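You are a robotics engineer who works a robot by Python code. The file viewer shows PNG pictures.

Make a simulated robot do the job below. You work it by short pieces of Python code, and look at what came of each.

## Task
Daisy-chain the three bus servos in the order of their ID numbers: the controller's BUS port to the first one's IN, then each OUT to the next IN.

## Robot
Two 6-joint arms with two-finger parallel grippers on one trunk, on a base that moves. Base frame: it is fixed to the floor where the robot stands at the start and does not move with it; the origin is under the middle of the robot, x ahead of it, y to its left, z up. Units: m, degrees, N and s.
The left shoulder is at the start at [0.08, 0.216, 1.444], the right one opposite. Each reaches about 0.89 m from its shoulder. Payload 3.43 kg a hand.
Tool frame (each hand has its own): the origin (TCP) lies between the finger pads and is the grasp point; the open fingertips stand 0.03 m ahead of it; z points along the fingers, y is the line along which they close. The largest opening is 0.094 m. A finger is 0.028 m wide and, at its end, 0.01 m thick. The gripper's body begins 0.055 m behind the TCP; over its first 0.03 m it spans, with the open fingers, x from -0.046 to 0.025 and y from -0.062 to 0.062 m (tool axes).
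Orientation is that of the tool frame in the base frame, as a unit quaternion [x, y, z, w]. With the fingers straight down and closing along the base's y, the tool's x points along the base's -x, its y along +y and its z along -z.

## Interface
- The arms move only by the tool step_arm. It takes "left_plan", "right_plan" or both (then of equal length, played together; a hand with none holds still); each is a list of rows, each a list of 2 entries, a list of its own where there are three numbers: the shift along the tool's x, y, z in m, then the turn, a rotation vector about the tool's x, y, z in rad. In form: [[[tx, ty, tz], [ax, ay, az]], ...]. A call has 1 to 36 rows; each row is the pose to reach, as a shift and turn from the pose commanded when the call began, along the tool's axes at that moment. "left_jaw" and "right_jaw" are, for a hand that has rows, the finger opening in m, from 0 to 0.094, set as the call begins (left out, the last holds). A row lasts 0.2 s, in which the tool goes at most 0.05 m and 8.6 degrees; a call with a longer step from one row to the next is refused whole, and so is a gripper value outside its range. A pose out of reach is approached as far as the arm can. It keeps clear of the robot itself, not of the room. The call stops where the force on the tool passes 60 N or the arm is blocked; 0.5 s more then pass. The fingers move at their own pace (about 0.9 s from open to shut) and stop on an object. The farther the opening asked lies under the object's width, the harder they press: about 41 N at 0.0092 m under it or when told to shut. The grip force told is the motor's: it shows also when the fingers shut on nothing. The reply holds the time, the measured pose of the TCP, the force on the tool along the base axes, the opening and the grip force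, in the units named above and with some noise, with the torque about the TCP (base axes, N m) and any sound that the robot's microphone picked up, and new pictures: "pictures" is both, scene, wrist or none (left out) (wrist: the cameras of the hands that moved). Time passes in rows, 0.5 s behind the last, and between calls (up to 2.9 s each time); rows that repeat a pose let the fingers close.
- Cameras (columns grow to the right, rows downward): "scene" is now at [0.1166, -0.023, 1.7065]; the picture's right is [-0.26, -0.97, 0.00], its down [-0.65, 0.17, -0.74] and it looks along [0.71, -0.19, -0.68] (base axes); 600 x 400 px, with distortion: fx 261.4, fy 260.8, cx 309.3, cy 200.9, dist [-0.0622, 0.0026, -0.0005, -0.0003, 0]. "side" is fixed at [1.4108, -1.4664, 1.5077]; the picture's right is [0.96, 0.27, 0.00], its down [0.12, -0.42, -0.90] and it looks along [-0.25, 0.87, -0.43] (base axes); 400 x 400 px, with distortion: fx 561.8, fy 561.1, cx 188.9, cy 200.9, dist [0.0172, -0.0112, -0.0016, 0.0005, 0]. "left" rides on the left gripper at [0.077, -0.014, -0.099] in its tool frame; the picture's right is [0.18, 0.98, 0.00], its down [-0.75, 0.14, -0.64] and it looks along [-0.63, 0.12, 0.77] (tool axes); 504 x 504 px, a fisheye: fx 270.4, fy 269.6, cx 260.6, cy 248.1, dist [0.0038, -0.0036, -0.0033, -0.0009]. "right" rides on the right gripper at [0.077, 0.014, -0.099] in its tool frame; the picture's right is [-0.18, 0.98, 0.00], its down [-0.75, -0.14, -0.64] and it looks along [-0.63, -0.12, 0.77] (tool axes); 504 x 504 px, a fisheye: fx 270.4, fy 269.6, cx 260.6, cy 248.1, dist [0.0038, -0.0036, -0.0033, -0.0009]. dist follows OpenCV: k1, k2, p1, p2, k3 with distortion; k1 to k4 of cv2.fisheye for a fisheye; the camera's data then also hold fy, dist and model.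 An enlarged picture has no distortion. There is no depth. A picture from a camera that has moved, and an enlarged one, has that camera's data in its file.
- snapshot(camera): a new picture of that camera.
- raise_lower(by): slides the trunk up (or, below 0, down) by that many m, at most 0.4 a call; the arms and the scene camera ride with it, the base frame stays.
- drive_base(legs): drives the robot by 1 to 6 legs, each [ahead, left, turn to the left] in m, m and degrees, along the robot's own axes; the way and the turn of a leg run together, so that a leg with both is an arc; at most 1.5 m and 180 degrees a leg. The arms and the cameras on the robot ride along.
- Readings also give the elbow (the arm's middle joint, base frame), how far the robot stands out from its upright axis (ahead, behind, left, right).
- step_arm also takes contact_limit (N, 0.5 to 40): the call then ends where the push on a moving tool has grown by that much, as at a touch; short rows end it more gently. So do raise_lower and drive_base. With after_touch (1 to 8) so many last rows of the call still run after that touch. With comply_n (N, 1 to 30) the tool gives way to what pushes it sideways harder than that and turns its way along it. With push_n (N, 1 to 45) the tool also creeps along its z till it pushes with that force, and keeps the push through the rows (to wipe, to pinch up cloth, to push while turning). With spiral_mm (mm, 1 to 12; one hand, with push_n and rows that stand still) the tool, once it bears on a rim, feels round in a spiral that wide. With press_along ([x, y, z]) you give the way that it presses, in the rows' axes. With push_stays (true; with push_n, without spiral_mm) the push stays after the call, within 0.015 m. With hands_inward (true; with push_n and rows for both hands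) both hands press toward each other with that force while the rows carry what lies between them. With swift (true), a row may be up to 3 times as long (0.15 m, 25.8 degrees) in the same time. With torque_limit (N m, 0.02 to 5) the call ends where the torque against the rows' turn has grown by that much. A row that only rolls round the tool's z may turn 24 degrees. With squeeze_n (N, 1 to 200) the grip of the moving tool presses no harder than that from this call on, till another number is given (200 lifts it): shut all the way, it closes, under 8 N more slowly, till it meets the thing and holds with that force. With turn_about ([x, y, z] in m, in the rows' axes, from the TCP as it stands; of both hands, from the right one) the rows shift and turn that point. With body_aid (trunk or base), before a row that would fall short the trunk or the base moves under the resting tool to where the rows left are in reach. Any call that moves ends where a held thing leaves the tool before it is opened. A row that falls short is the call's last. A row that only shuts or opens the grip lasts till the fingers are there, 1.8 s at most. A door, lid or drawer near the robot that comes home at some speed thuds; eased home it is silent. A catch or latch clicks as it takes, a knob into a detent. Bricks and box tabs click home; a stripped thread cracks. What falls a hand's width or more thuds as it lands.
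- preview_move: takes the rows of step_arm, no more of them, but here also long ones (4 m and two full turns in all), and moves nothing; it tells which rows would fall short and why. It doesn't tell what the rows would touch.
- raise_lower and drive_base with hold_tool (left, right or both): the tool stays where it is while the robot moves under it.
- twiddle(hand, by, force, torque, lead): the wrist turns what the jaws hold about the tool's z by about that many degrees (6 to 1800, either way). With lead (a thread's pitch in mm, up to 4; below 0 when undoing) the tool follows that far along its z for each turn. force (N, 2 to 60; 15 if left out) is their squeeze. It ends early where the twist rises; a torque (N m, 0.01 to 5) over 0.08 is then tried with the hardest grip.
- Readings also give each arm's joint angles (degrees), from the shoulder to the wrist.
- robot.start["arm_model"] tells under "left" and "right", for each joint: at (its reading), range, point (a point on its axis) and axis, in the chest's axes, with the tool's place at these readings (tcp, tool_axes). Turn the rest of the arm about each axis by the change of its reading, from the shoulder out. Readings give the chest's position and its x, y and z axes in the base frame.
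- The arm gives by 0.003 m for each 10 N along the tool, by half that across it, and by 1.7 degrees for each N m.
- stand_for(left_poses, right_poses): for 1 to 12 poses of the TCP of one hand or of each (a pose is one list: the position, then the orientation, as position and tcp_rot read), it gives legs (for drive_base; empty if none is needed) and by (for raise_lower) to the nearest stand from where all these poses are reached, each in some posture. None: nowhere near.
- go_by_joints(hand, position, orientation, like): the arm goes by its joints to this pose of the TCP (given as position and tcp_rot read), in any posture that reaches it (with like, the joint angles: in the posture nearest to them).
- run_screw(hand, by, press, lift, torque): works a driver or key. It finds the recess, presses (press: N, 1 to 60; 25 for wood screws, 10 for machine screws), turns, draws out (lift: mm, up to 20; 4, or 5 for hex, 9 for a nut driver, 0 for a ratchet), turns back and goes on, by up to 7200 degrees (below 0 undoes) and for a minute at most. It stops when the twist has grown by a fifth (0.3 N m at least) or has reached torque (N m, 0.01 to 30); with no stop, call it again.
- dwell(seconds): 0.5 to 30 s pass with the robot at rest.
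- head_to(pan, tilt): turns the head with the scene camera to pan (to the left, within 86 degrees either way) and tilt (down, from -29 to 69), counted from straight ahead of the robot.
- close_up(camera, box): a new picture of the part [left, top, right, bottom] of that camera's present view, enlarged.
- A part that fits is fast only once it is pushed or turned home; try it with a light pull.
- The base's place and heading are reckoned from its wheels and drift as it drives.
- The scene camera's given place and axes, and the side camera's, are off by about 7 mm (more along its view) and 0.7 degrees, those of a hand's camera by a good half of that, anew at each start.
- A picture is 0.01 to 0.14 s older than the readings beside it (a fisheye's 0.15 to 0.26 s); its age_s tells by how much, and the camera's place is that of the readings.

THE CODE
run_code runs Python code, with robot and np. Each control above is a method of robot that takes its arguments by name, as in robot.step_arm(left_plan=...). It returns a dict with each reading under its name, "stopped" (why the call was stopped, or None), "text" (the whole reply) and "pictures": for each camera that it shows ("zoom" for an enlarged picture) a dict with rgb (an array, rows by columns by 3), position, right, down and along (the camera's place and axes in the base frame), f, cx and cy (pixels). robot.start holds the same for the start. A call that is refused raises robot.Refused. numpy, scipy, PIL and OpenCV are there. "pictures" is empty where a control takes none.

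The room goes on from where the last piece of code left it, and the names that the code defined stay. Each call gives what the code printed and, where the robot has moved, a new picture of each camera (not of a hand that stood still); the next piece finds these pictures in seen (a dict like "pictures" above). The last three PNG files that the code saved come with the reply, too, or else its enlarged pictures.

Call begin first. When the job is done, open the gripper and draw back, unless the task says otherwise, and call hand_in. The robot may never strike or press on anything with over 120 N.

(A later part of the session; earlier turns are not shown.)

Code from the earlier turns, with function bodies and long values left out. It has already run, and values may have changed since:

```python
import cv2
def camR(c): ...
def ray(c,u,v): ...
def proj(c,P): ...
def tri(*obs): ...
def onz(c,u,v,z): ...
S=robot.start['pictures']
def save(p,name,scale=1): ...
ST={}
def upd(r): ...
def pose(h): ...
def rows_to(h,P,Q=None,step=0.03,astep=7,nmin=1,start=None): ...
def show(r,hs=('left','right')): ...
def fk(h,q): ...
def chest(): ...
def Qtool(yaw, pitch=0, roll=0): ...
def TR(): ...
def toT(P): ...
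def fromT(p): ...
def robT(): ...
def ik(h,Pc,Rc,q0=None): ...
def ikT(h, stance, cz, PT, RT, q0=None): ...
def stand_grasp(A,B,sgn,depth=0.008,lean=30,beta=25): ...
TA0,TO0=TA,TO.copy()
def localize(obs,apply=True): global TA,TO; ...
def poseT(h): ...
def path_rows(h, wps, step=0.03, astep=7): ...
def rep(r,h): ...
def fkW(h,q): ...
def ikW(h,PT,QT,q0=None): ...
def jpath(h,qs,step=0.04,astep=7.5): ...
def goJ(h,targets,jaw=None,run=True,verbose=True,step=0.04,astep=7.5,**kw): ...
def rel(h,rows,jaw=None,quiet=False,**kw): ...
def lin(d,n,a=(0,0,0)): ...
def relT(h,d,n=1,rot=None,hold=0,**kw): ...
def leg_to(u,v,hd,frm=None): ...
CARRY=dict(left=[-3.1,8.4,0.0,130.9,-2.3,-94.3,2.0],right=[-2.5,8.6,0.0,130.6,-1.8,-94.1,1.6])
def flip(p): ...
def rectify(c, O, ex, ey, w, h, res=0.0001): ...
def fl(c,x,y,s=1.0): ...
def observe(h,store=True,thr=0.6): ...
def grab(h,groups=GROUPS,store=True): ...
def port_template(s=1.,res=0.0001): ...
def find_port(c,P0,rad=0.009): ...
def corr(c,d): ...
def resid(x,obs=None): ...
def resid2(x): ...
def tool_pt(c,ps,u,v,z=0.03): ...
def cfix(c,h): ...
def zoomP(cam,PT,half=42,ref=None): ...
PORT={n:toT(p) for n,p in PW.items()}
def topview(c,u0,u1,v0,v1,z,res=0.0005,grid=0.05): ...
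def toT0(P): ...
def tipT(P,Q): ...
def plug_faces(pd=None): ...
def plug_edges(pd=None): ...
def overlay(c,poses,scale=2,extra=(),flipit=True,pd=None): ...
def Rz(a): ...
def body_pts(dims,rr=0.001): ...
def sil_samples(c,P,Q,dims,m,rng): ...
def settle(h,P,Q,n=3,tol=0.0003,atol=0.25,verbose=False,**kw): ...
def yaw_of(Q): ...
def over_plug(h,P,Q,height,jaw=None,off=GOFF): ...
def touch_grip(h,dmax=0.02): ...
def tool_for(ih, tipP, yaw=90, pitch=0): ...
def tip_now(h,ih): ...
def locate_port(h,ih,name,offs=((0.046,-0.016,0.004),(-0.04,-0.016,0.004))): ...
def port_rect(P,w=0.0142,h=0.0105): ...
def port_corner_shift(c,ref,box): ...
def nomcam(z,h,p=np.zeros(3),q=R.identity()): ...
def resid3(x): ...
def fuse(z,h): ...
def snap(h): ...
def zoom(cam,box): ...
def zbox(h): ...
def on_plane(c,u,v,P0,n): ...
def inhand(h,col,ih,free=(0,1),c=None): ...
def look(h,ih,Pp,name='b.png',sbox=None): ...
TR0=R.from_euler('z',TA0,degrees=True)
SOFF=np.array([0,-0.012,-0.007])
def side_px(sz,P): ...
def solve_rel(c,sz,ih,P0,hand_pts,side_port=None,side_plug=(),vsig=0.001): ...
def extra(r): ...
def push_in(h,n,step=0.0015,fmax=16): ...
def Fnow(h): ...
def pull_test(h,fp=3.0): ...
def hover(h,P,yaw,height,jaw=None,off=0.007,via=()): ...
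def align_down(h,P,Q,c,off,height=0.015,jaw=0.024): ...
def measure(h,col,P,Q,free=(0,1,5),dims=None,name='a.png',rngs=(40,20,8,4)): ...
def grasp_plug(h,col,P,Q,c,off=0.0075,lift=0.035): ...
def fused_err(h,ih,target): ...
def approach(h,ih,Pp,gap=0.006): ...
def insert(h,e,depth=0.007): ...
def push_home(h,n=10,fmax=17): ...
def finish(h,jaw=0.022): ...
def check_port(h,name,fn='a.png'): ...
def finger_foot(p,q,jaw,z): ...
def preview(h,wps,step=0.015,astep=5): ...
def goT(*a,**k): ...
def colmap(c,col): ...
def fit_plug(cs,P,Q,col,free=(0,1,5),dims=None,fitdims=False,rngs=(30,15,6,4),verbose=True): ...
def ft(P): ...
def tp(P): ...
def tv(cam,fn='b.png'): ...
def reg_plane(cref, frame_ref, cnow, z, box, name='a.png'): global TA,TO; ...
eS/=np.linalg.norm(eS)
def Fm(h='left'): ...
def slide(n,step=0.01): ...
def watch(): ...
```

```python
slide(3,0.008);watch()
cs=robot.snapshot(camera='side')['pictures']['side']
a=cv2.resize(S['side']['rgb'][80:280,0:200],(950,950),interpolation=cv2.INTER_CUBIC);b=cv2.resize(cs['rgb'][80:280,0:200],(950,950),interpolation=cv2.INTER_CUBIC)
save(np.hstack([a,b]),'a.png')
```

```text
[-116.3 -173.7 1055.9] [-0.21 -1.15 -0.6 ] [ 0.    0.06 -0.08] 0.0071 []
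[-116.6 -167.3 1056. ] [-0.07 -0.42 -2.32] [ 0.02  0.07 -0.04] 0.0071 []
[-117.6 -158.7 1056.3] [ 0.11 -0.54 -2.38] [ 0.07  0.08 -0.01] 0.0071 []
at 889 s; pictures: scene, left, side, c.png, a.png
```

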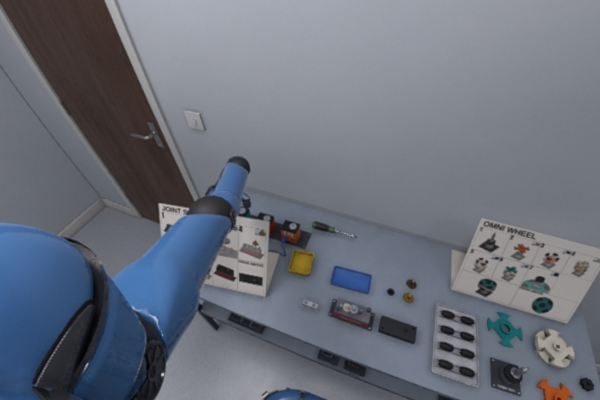

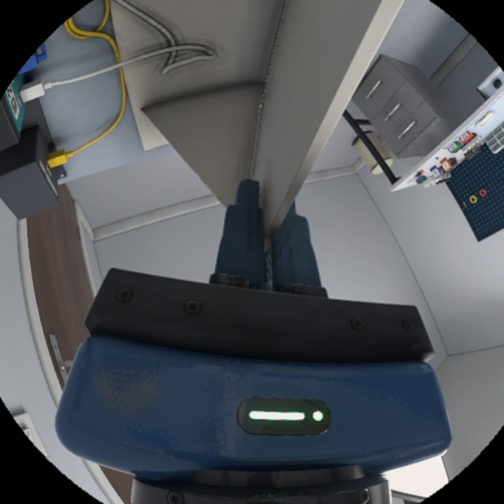

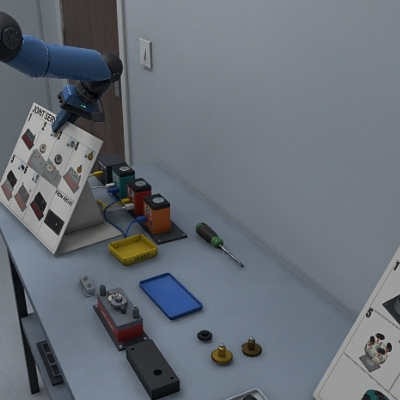

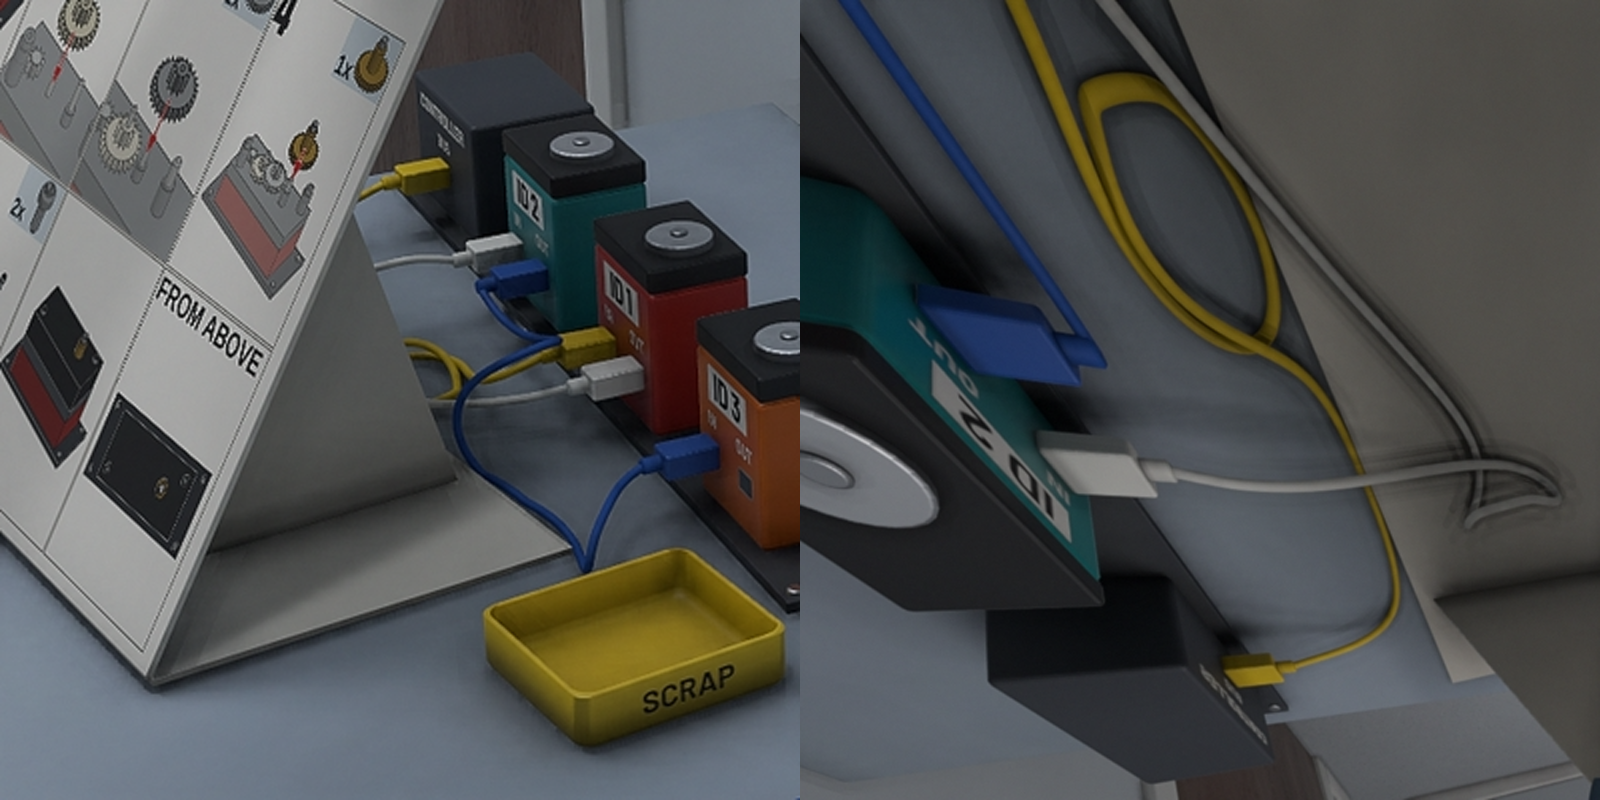

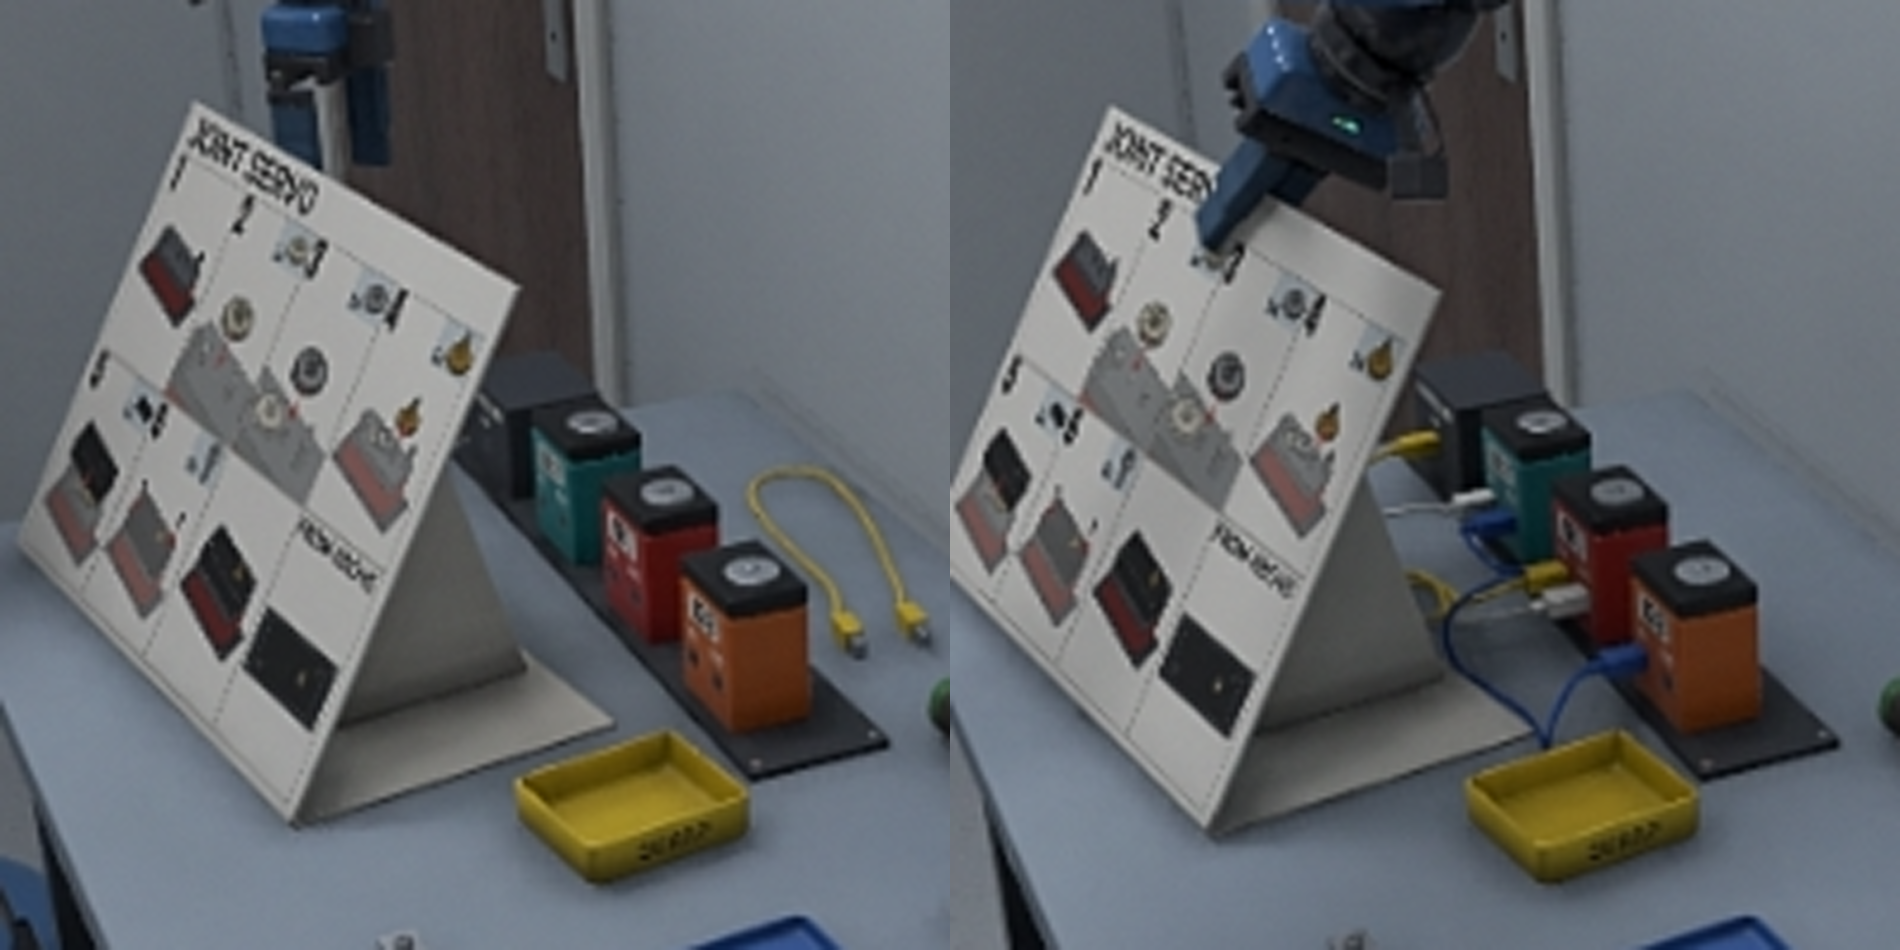

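```python
r=relT('left',[0.0008,-0.0052,-0.0012],4,rot=1.15*eS,hold=4,quiet=True);print(poseT('left')[0],Fm().round(2),TR().inv().apply(r['left_ft_torque']).round(2))
for i in range(4):
    if Fm()[2]>-0.8: break
    r=relT('left',[0,0,-0.0006],1,hold=4,quiet=True);print(poseT('left')[0],Fm().round(2),TR().inv().apply(r['left_ft_torque']).round(2))
z=zoom('side',[40,200,140,270]);save(cv2.resize(z['rgb'],None,fx=3.5,fy=3.5,interpolation=cv2.INTER_CUBIC),'c.png')
```

```text
[-0.1172 -0.1624  1.0567] [-0.09  0.43 -0.2 ] [-0.05 -0.06  0.  ]
at 891 s; pictures: scene, left, side, c.png
```

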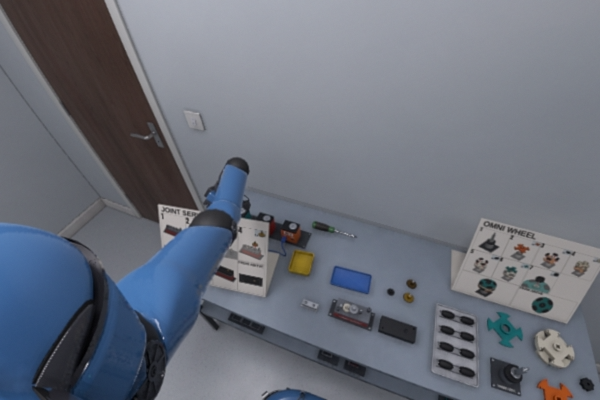

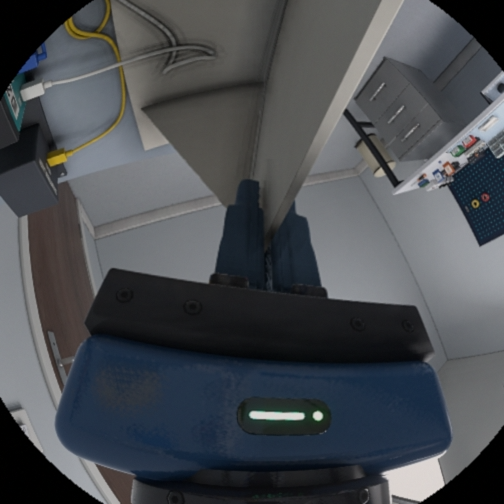

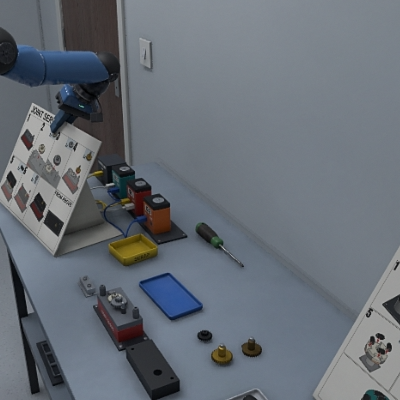

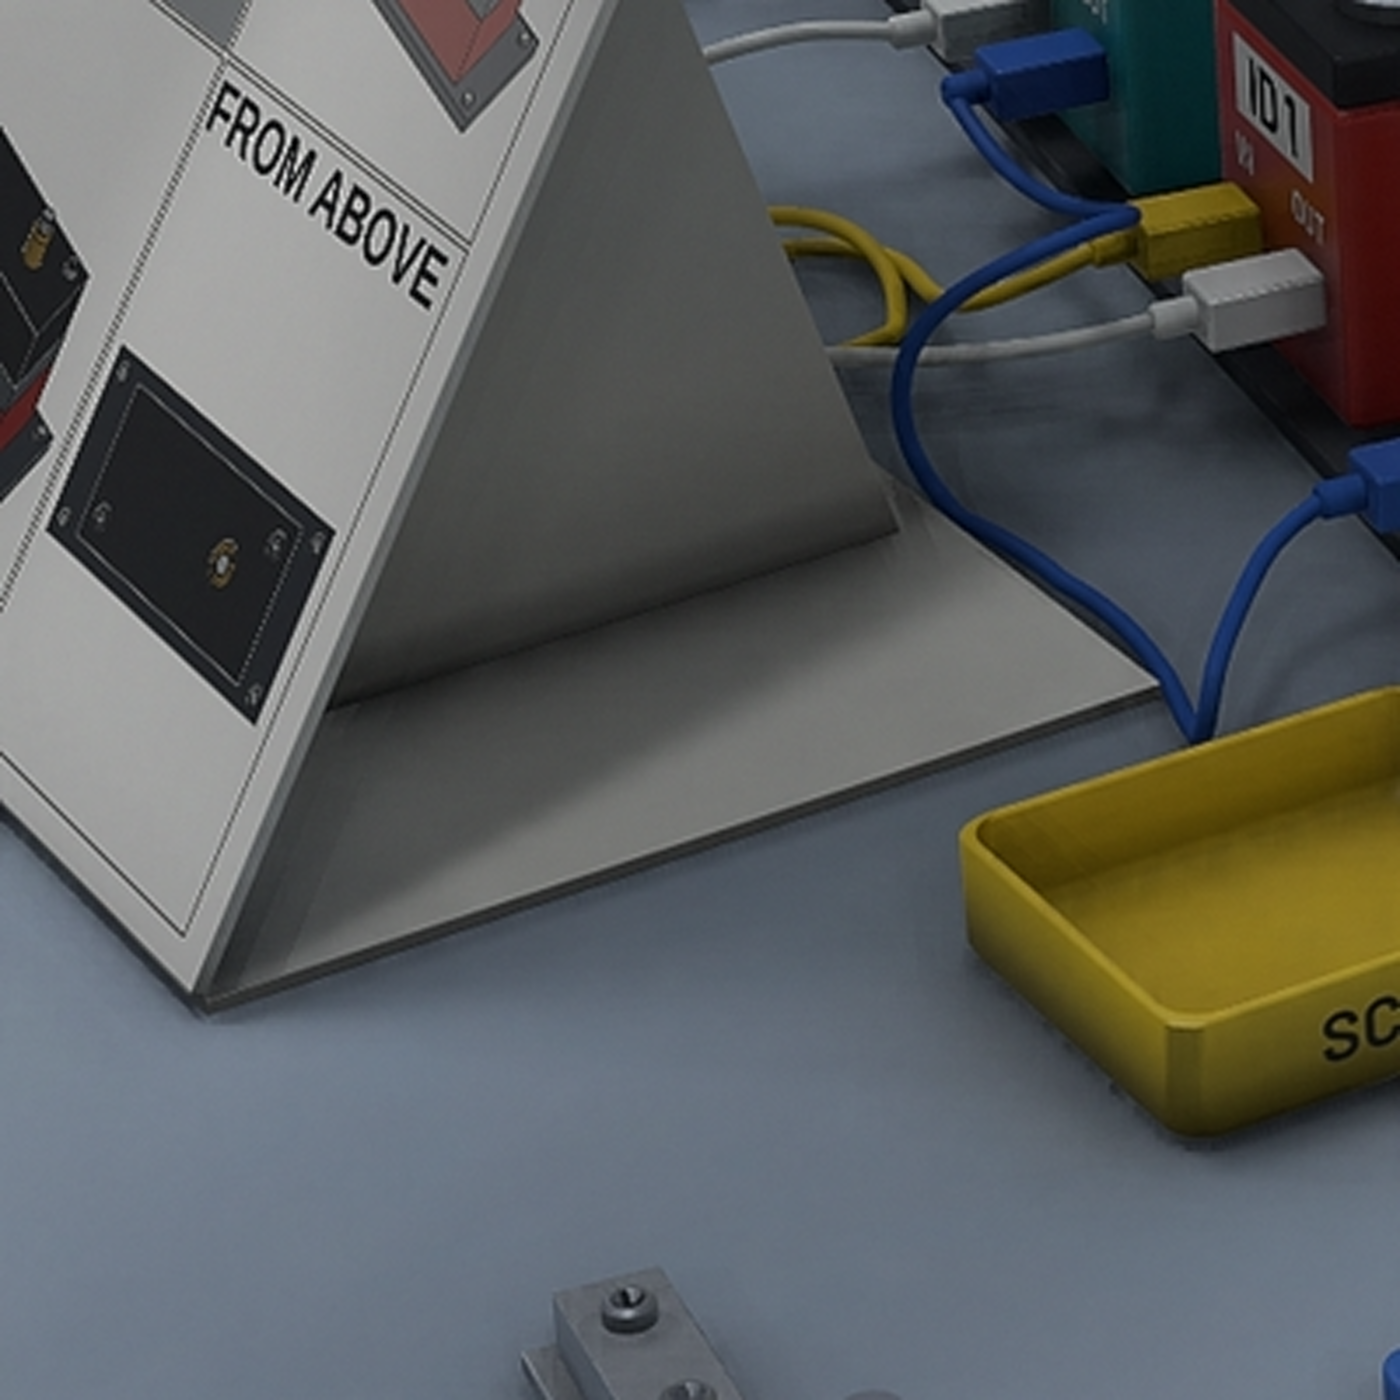

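```python
rows=lin(np.array([0,0,-0.075]),12,np.zeros(3))
rr=[[list(map(float,a[0])),list(map(float,a[1]))] if np.ndim(a)==2 else [list(map(float,a)),[0.,0.,0.]] for a in rows]
t=robot.preview_move(left_plan=rr)['text'];print(t,ST['left_joint angles'])
if 'every row is in reach' in t:
    r=rel('left',[[0,0,0]]*5,jaw=0.04)
    r=rel('left',rows,contact_limit=2.5)
    watch()
```

```text
every row is in reach [23.8, 49.5, 0.0, 31.6, -37.3, -98.9, 65.9]
left T [-0.1173 -0.1623  1.0564] F [0.1 0.2 0.5] M [-0.01 -0.01  0.  ] open 0.0401 0.0 J [23.7, 49.7, 0.0, 31.1, -37.3, -98.7, 66.0] []
left T [-0.0831 -0.1265  1.1117] F [-0.6 -0.3  0. ] M [-0.04 -0.01  0.04] open 0.0401 0.1 J [19.6, 53.8, 0.0, 33.3, -37.0, -106.2, 65.5] []
at 896 s; pictures: scene, left, side, c.png
```

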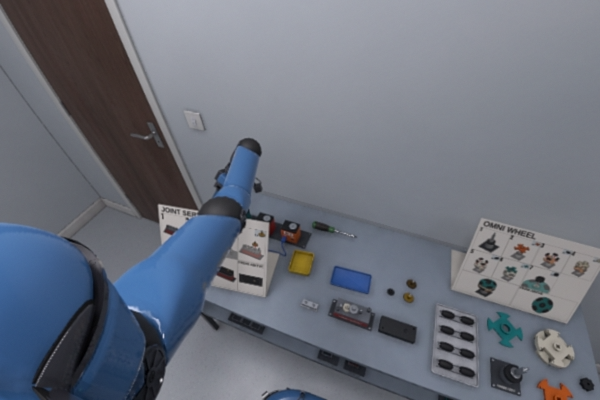

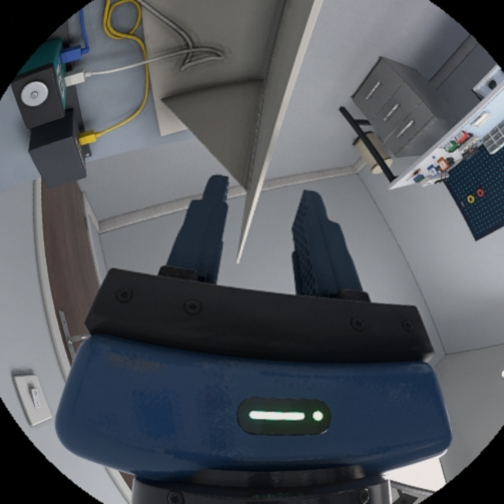

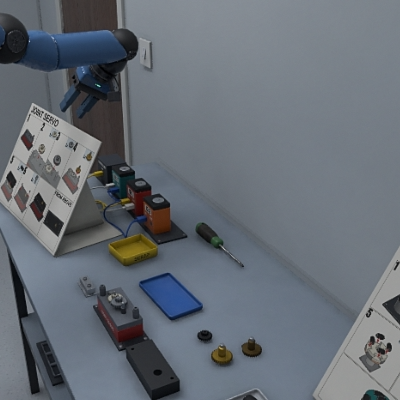

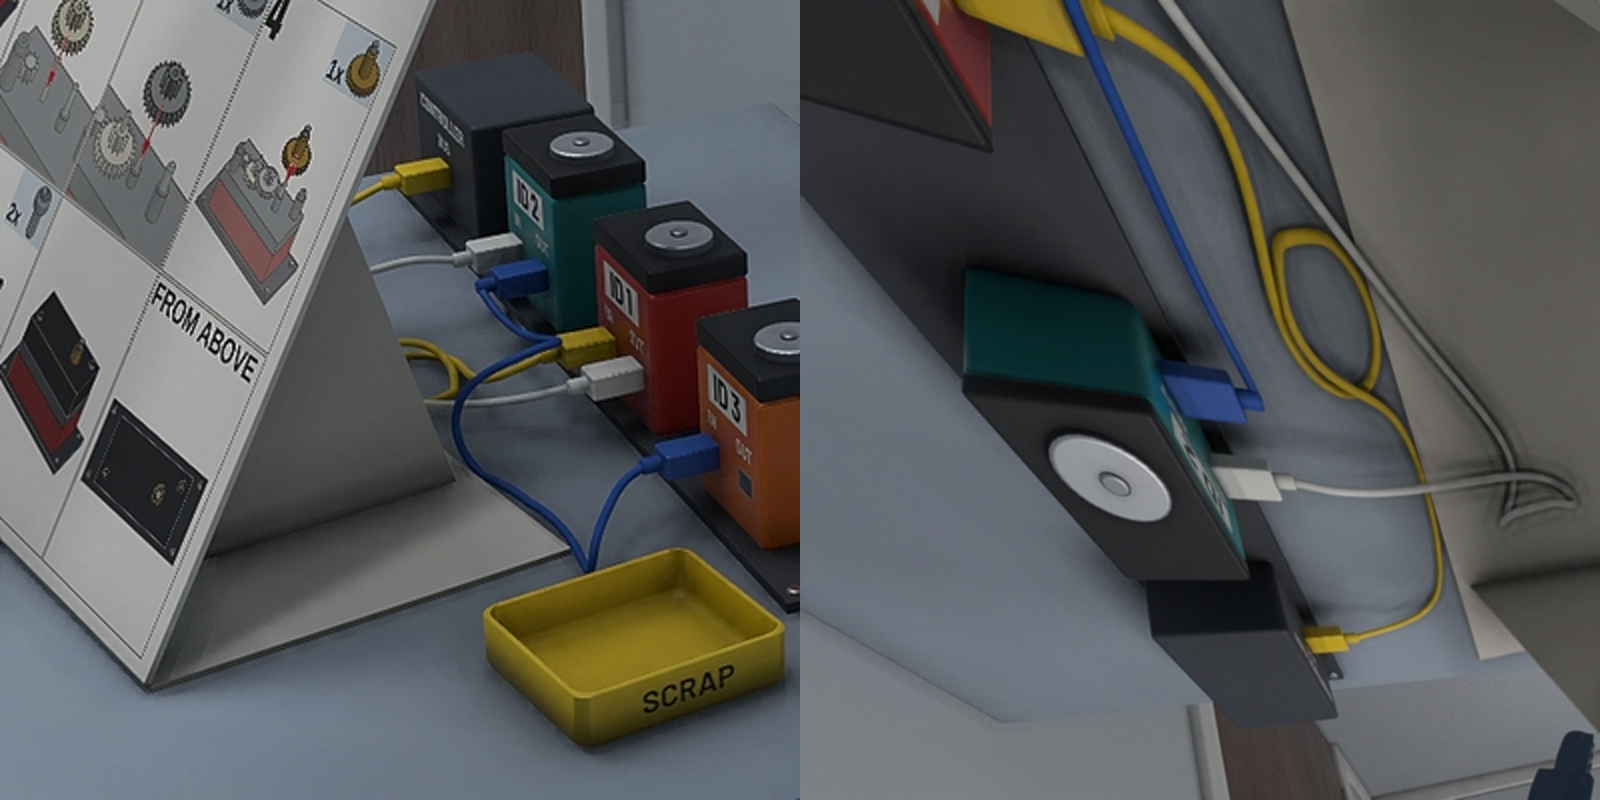

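```python
print(ST['chest position'])
mid=[8,42,0,70,-20,-100,40]
goJ('left',[mid,CARRY['left']],run=False)
ims=[]
cs=robot.snapshot(camera='side')['pictures']['side']
for n in ['BUS','IN2','OUT2','IN1','OUT1','IN3']:
    u,v=proj(cs,TR0.apply(PORT[n]+SOFF)+TO0)[0];z=zoom('side',[u-33,v-33,u+33,v+33])
    im=cv2.resize(z['rgb'][110:290,90:270],(600,600),interpolation=cv2.INTER_CUBIC);im=(255*(im/255.)**0.75).astype(np.uint8);cv2.putText(im,n,(10,30),0,1,(255,255,0),2);ims.append(im)
save(np.vstack([np.hstack(ims[:3]),np.hstack(ims[3:])]),'a.png')
```

```text
[0.6785, -0.9566, 1.5029]
q [array([   8.,   42.,    0.,   70.,  -20., -100.,   40.]), array([ -3.,   8.,   0., 131.,  -2., -94.,   2.])] 16
 tip [-0.079 -0.118  1.089] cam [ 0.046 -0.066  1.154] wrist [ 0.024 -0.021  1.276] elbow [ 0.124 -0.323  1.31 ]
 tip [-0.041 -0.076  1.094] cam [ 0.086 -0.056  1.174] wrist [ 0.061 -0.02   1.298] elbow [ 0.144 -0.329  1.292]
 tip [ 0.003 -0.04   1.107] cam [ 0.125 -0.054  1.194] wrist [ 0.099 -0.028  1.321] elbow [ 0.163 -0.338  1.275]
 tip [ 0.052 -0.012  1.126] cam [ 0.163 -0.061  1.215] wrist [ 0.137 -0.044  1.343] elbow [ 0.181 -0.349  1.258]
 tip [ 0.095 -0.018  1.129] cam [ 0.191 -0.097  1.213] wrist [ 0.166 -0.085  1.342] elbow [ 0.196 -0.381  1.225]
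 tip [ 0.137 -0.036  1.139] cam [ 0.214 -0.141  1.215] wrist [ 0.192 -0.135  1.345] elbow [ 0.209 -0.418  1.197]
 tip [ 0.178 -0.064  1.158] cam [ 0.232 -0.19   1.22 ] wrist [ 0.214 -0.193  1.351] elbow [ 0.218 -0.459  1.174]
 tip [ 0.217 -0.102  1.184] cam [ 0.245 -0.243  1.23 ] wrist [ 0.23  -0.257  1.36 ] elbow [ 0.224 -0.504  1.157]
 tip [ 0.235 -0.125  1.201] cam [ 0.25  -0.271  1.237] wrist [ 0.236 -0.292  1.367] elbow [ 0.225 -0.526  1.15 ]
at 896 s; pictures: a.png
```

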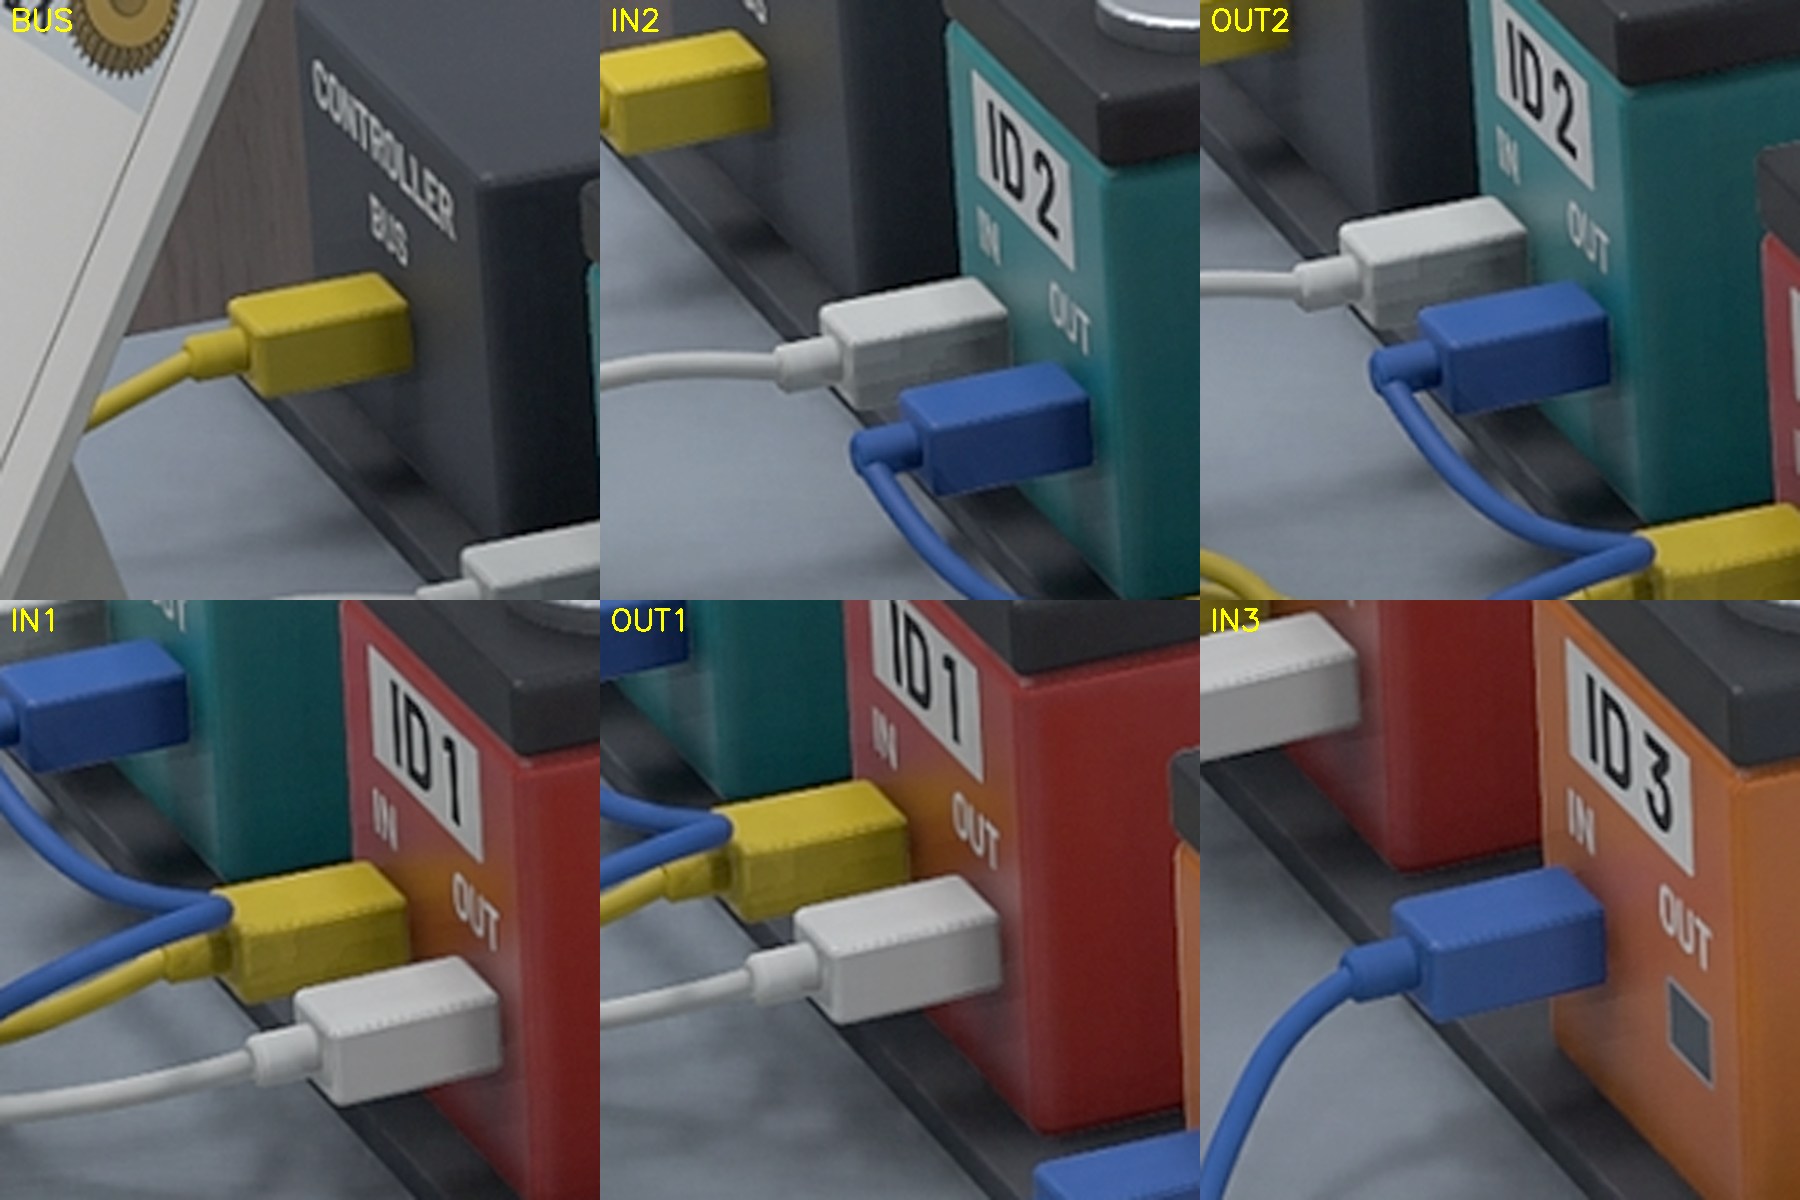

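```python
r=goJ('left',[mid,CARRY['left']],verbose=False,jaw=0.06)
r=upd(robot.drive_base(legs=[[-0.25,0,0]]));print(r['stopped'],robT())
r=goJ('right',[CARRY['right']],verbose=False,jaw=0.06)
r=upd(robot.dwell(seconds=3));print(extra(r),ST['stops so far'])
cs=robot.snapshot(camera='side')['pictures']['side']
a=cv2.resize(S['side']['rgb'],(950,950),interpolation=cv2.INTER_CUBIC);b=cv2.resize(cs['rgb'],(950,950),interpolation=cv2.INTER_CUBIC)
save(np.hstack([a,b]),'a.png')
save(((a.astype(float)+b)/2).astype(np.uint8),'b.png')
```

```text
left T [ 0.2345 -0.1486  1.2216] F [ 0.4  0.1 -0.3] M [-0.01  0.   -0.03] open 0.0601 0.0 J [-3.2, 8.0, 0.0, 131.2, -2.6, -93.9, 1.9] []
None [ 0.4412 -0.9502 90.5611]
right T [ 0.6367 -0.3973  1.2196] F [-0.5  0.5  0.8] M [ 0.03  0.01 -0.01] open 0.0604 0.1 J [-2.5, 8.1, 0.0, 130.9, -1.8, -94.1, 1.6] []
[] 1
at 910 s; pictures: scene, right, left, side, a.png, b.png
```

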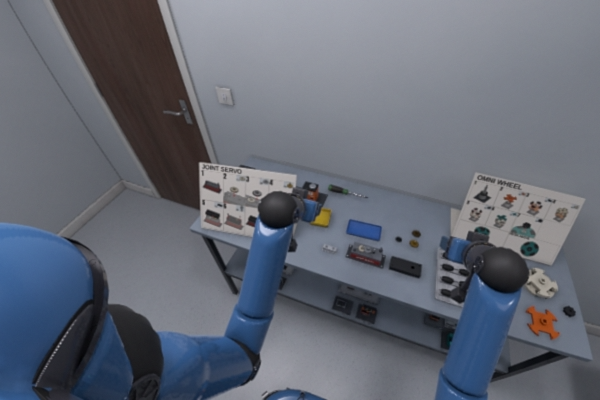

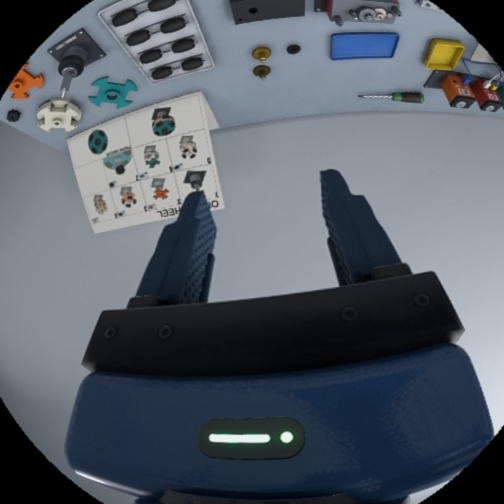

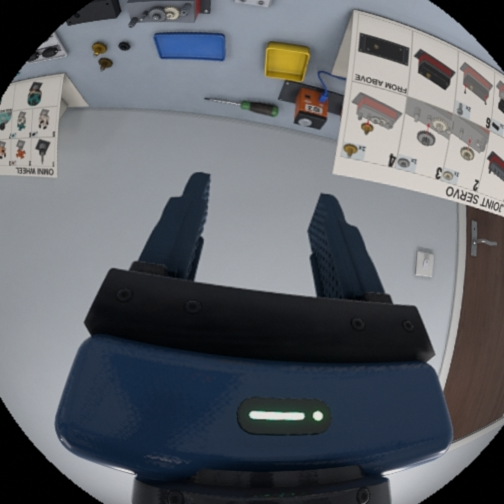

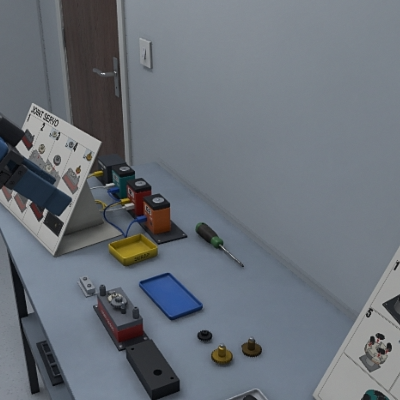

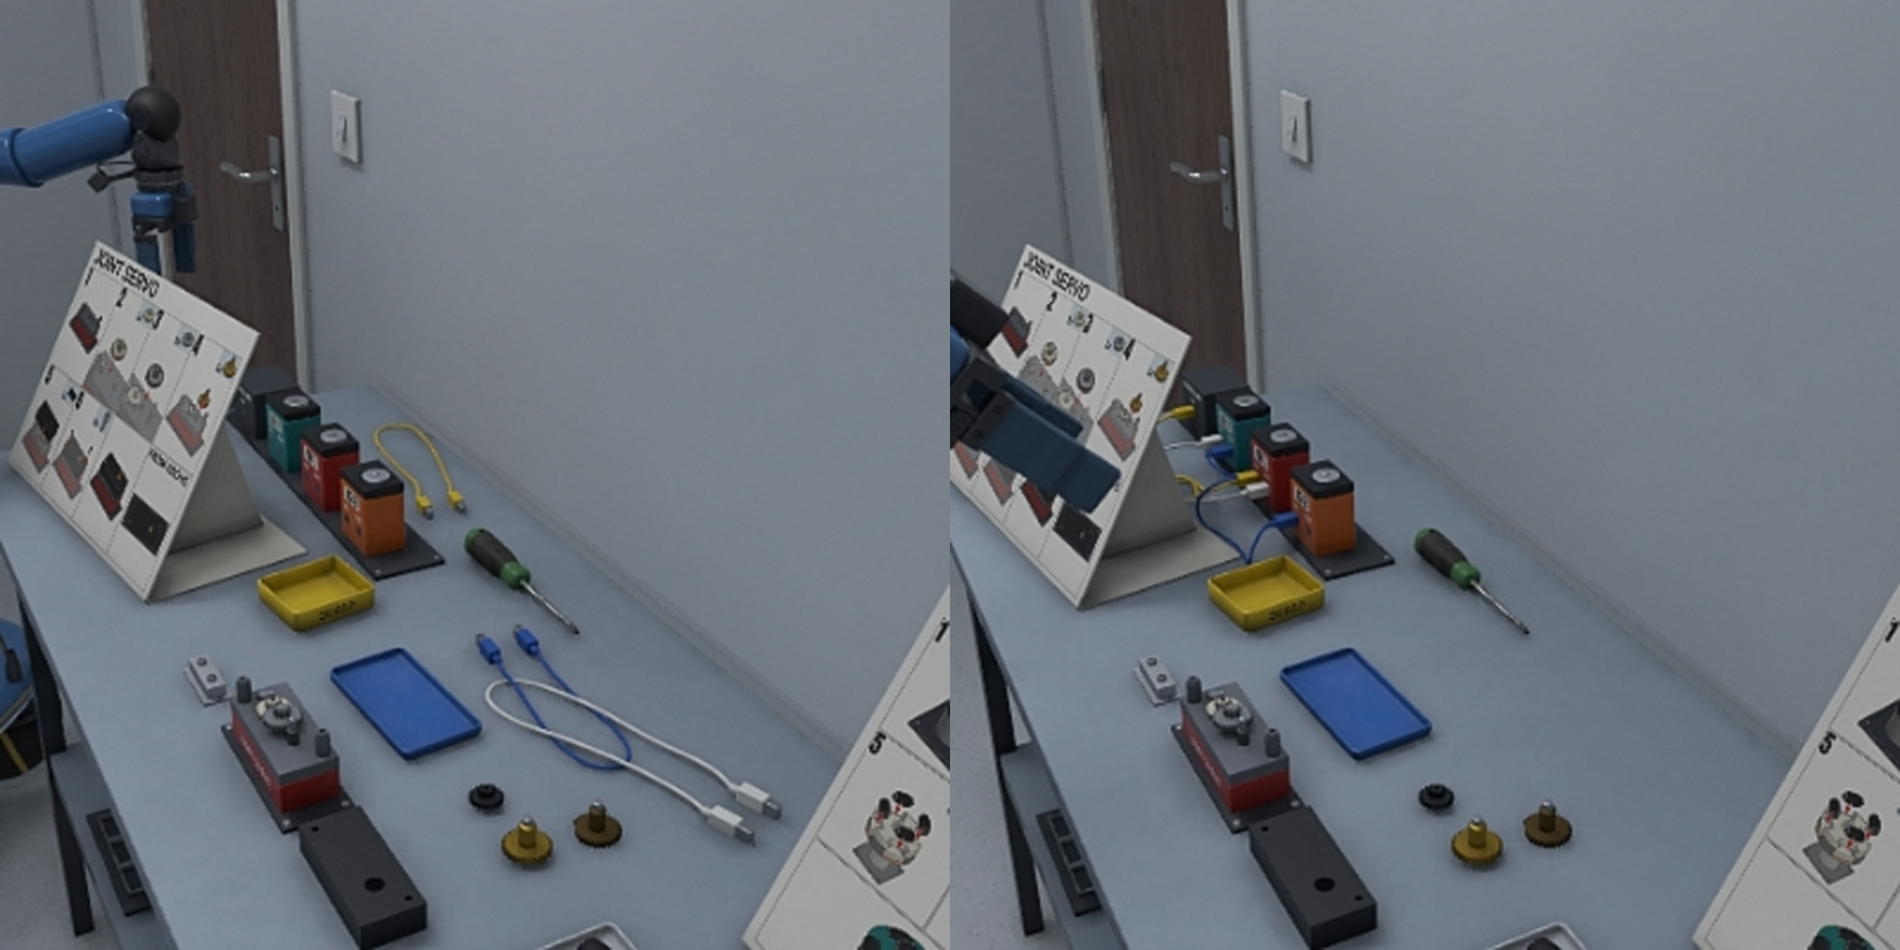

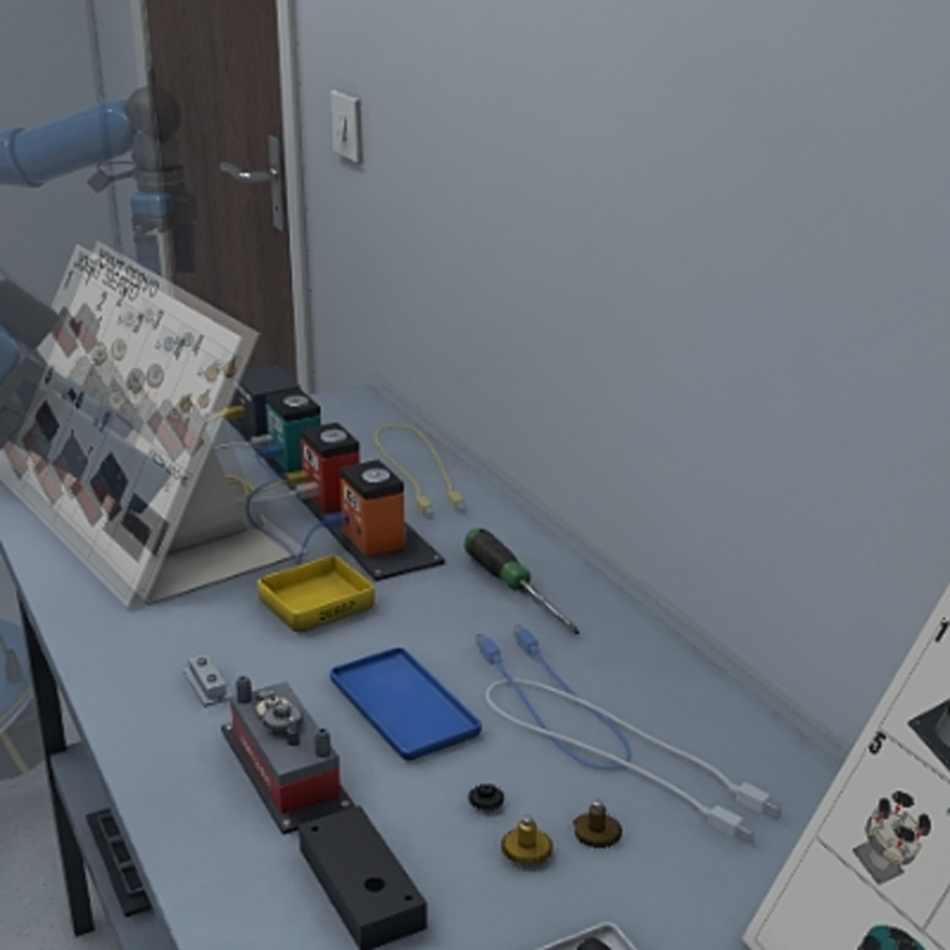

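Request:
hand_in()

```text
Handed in.
```

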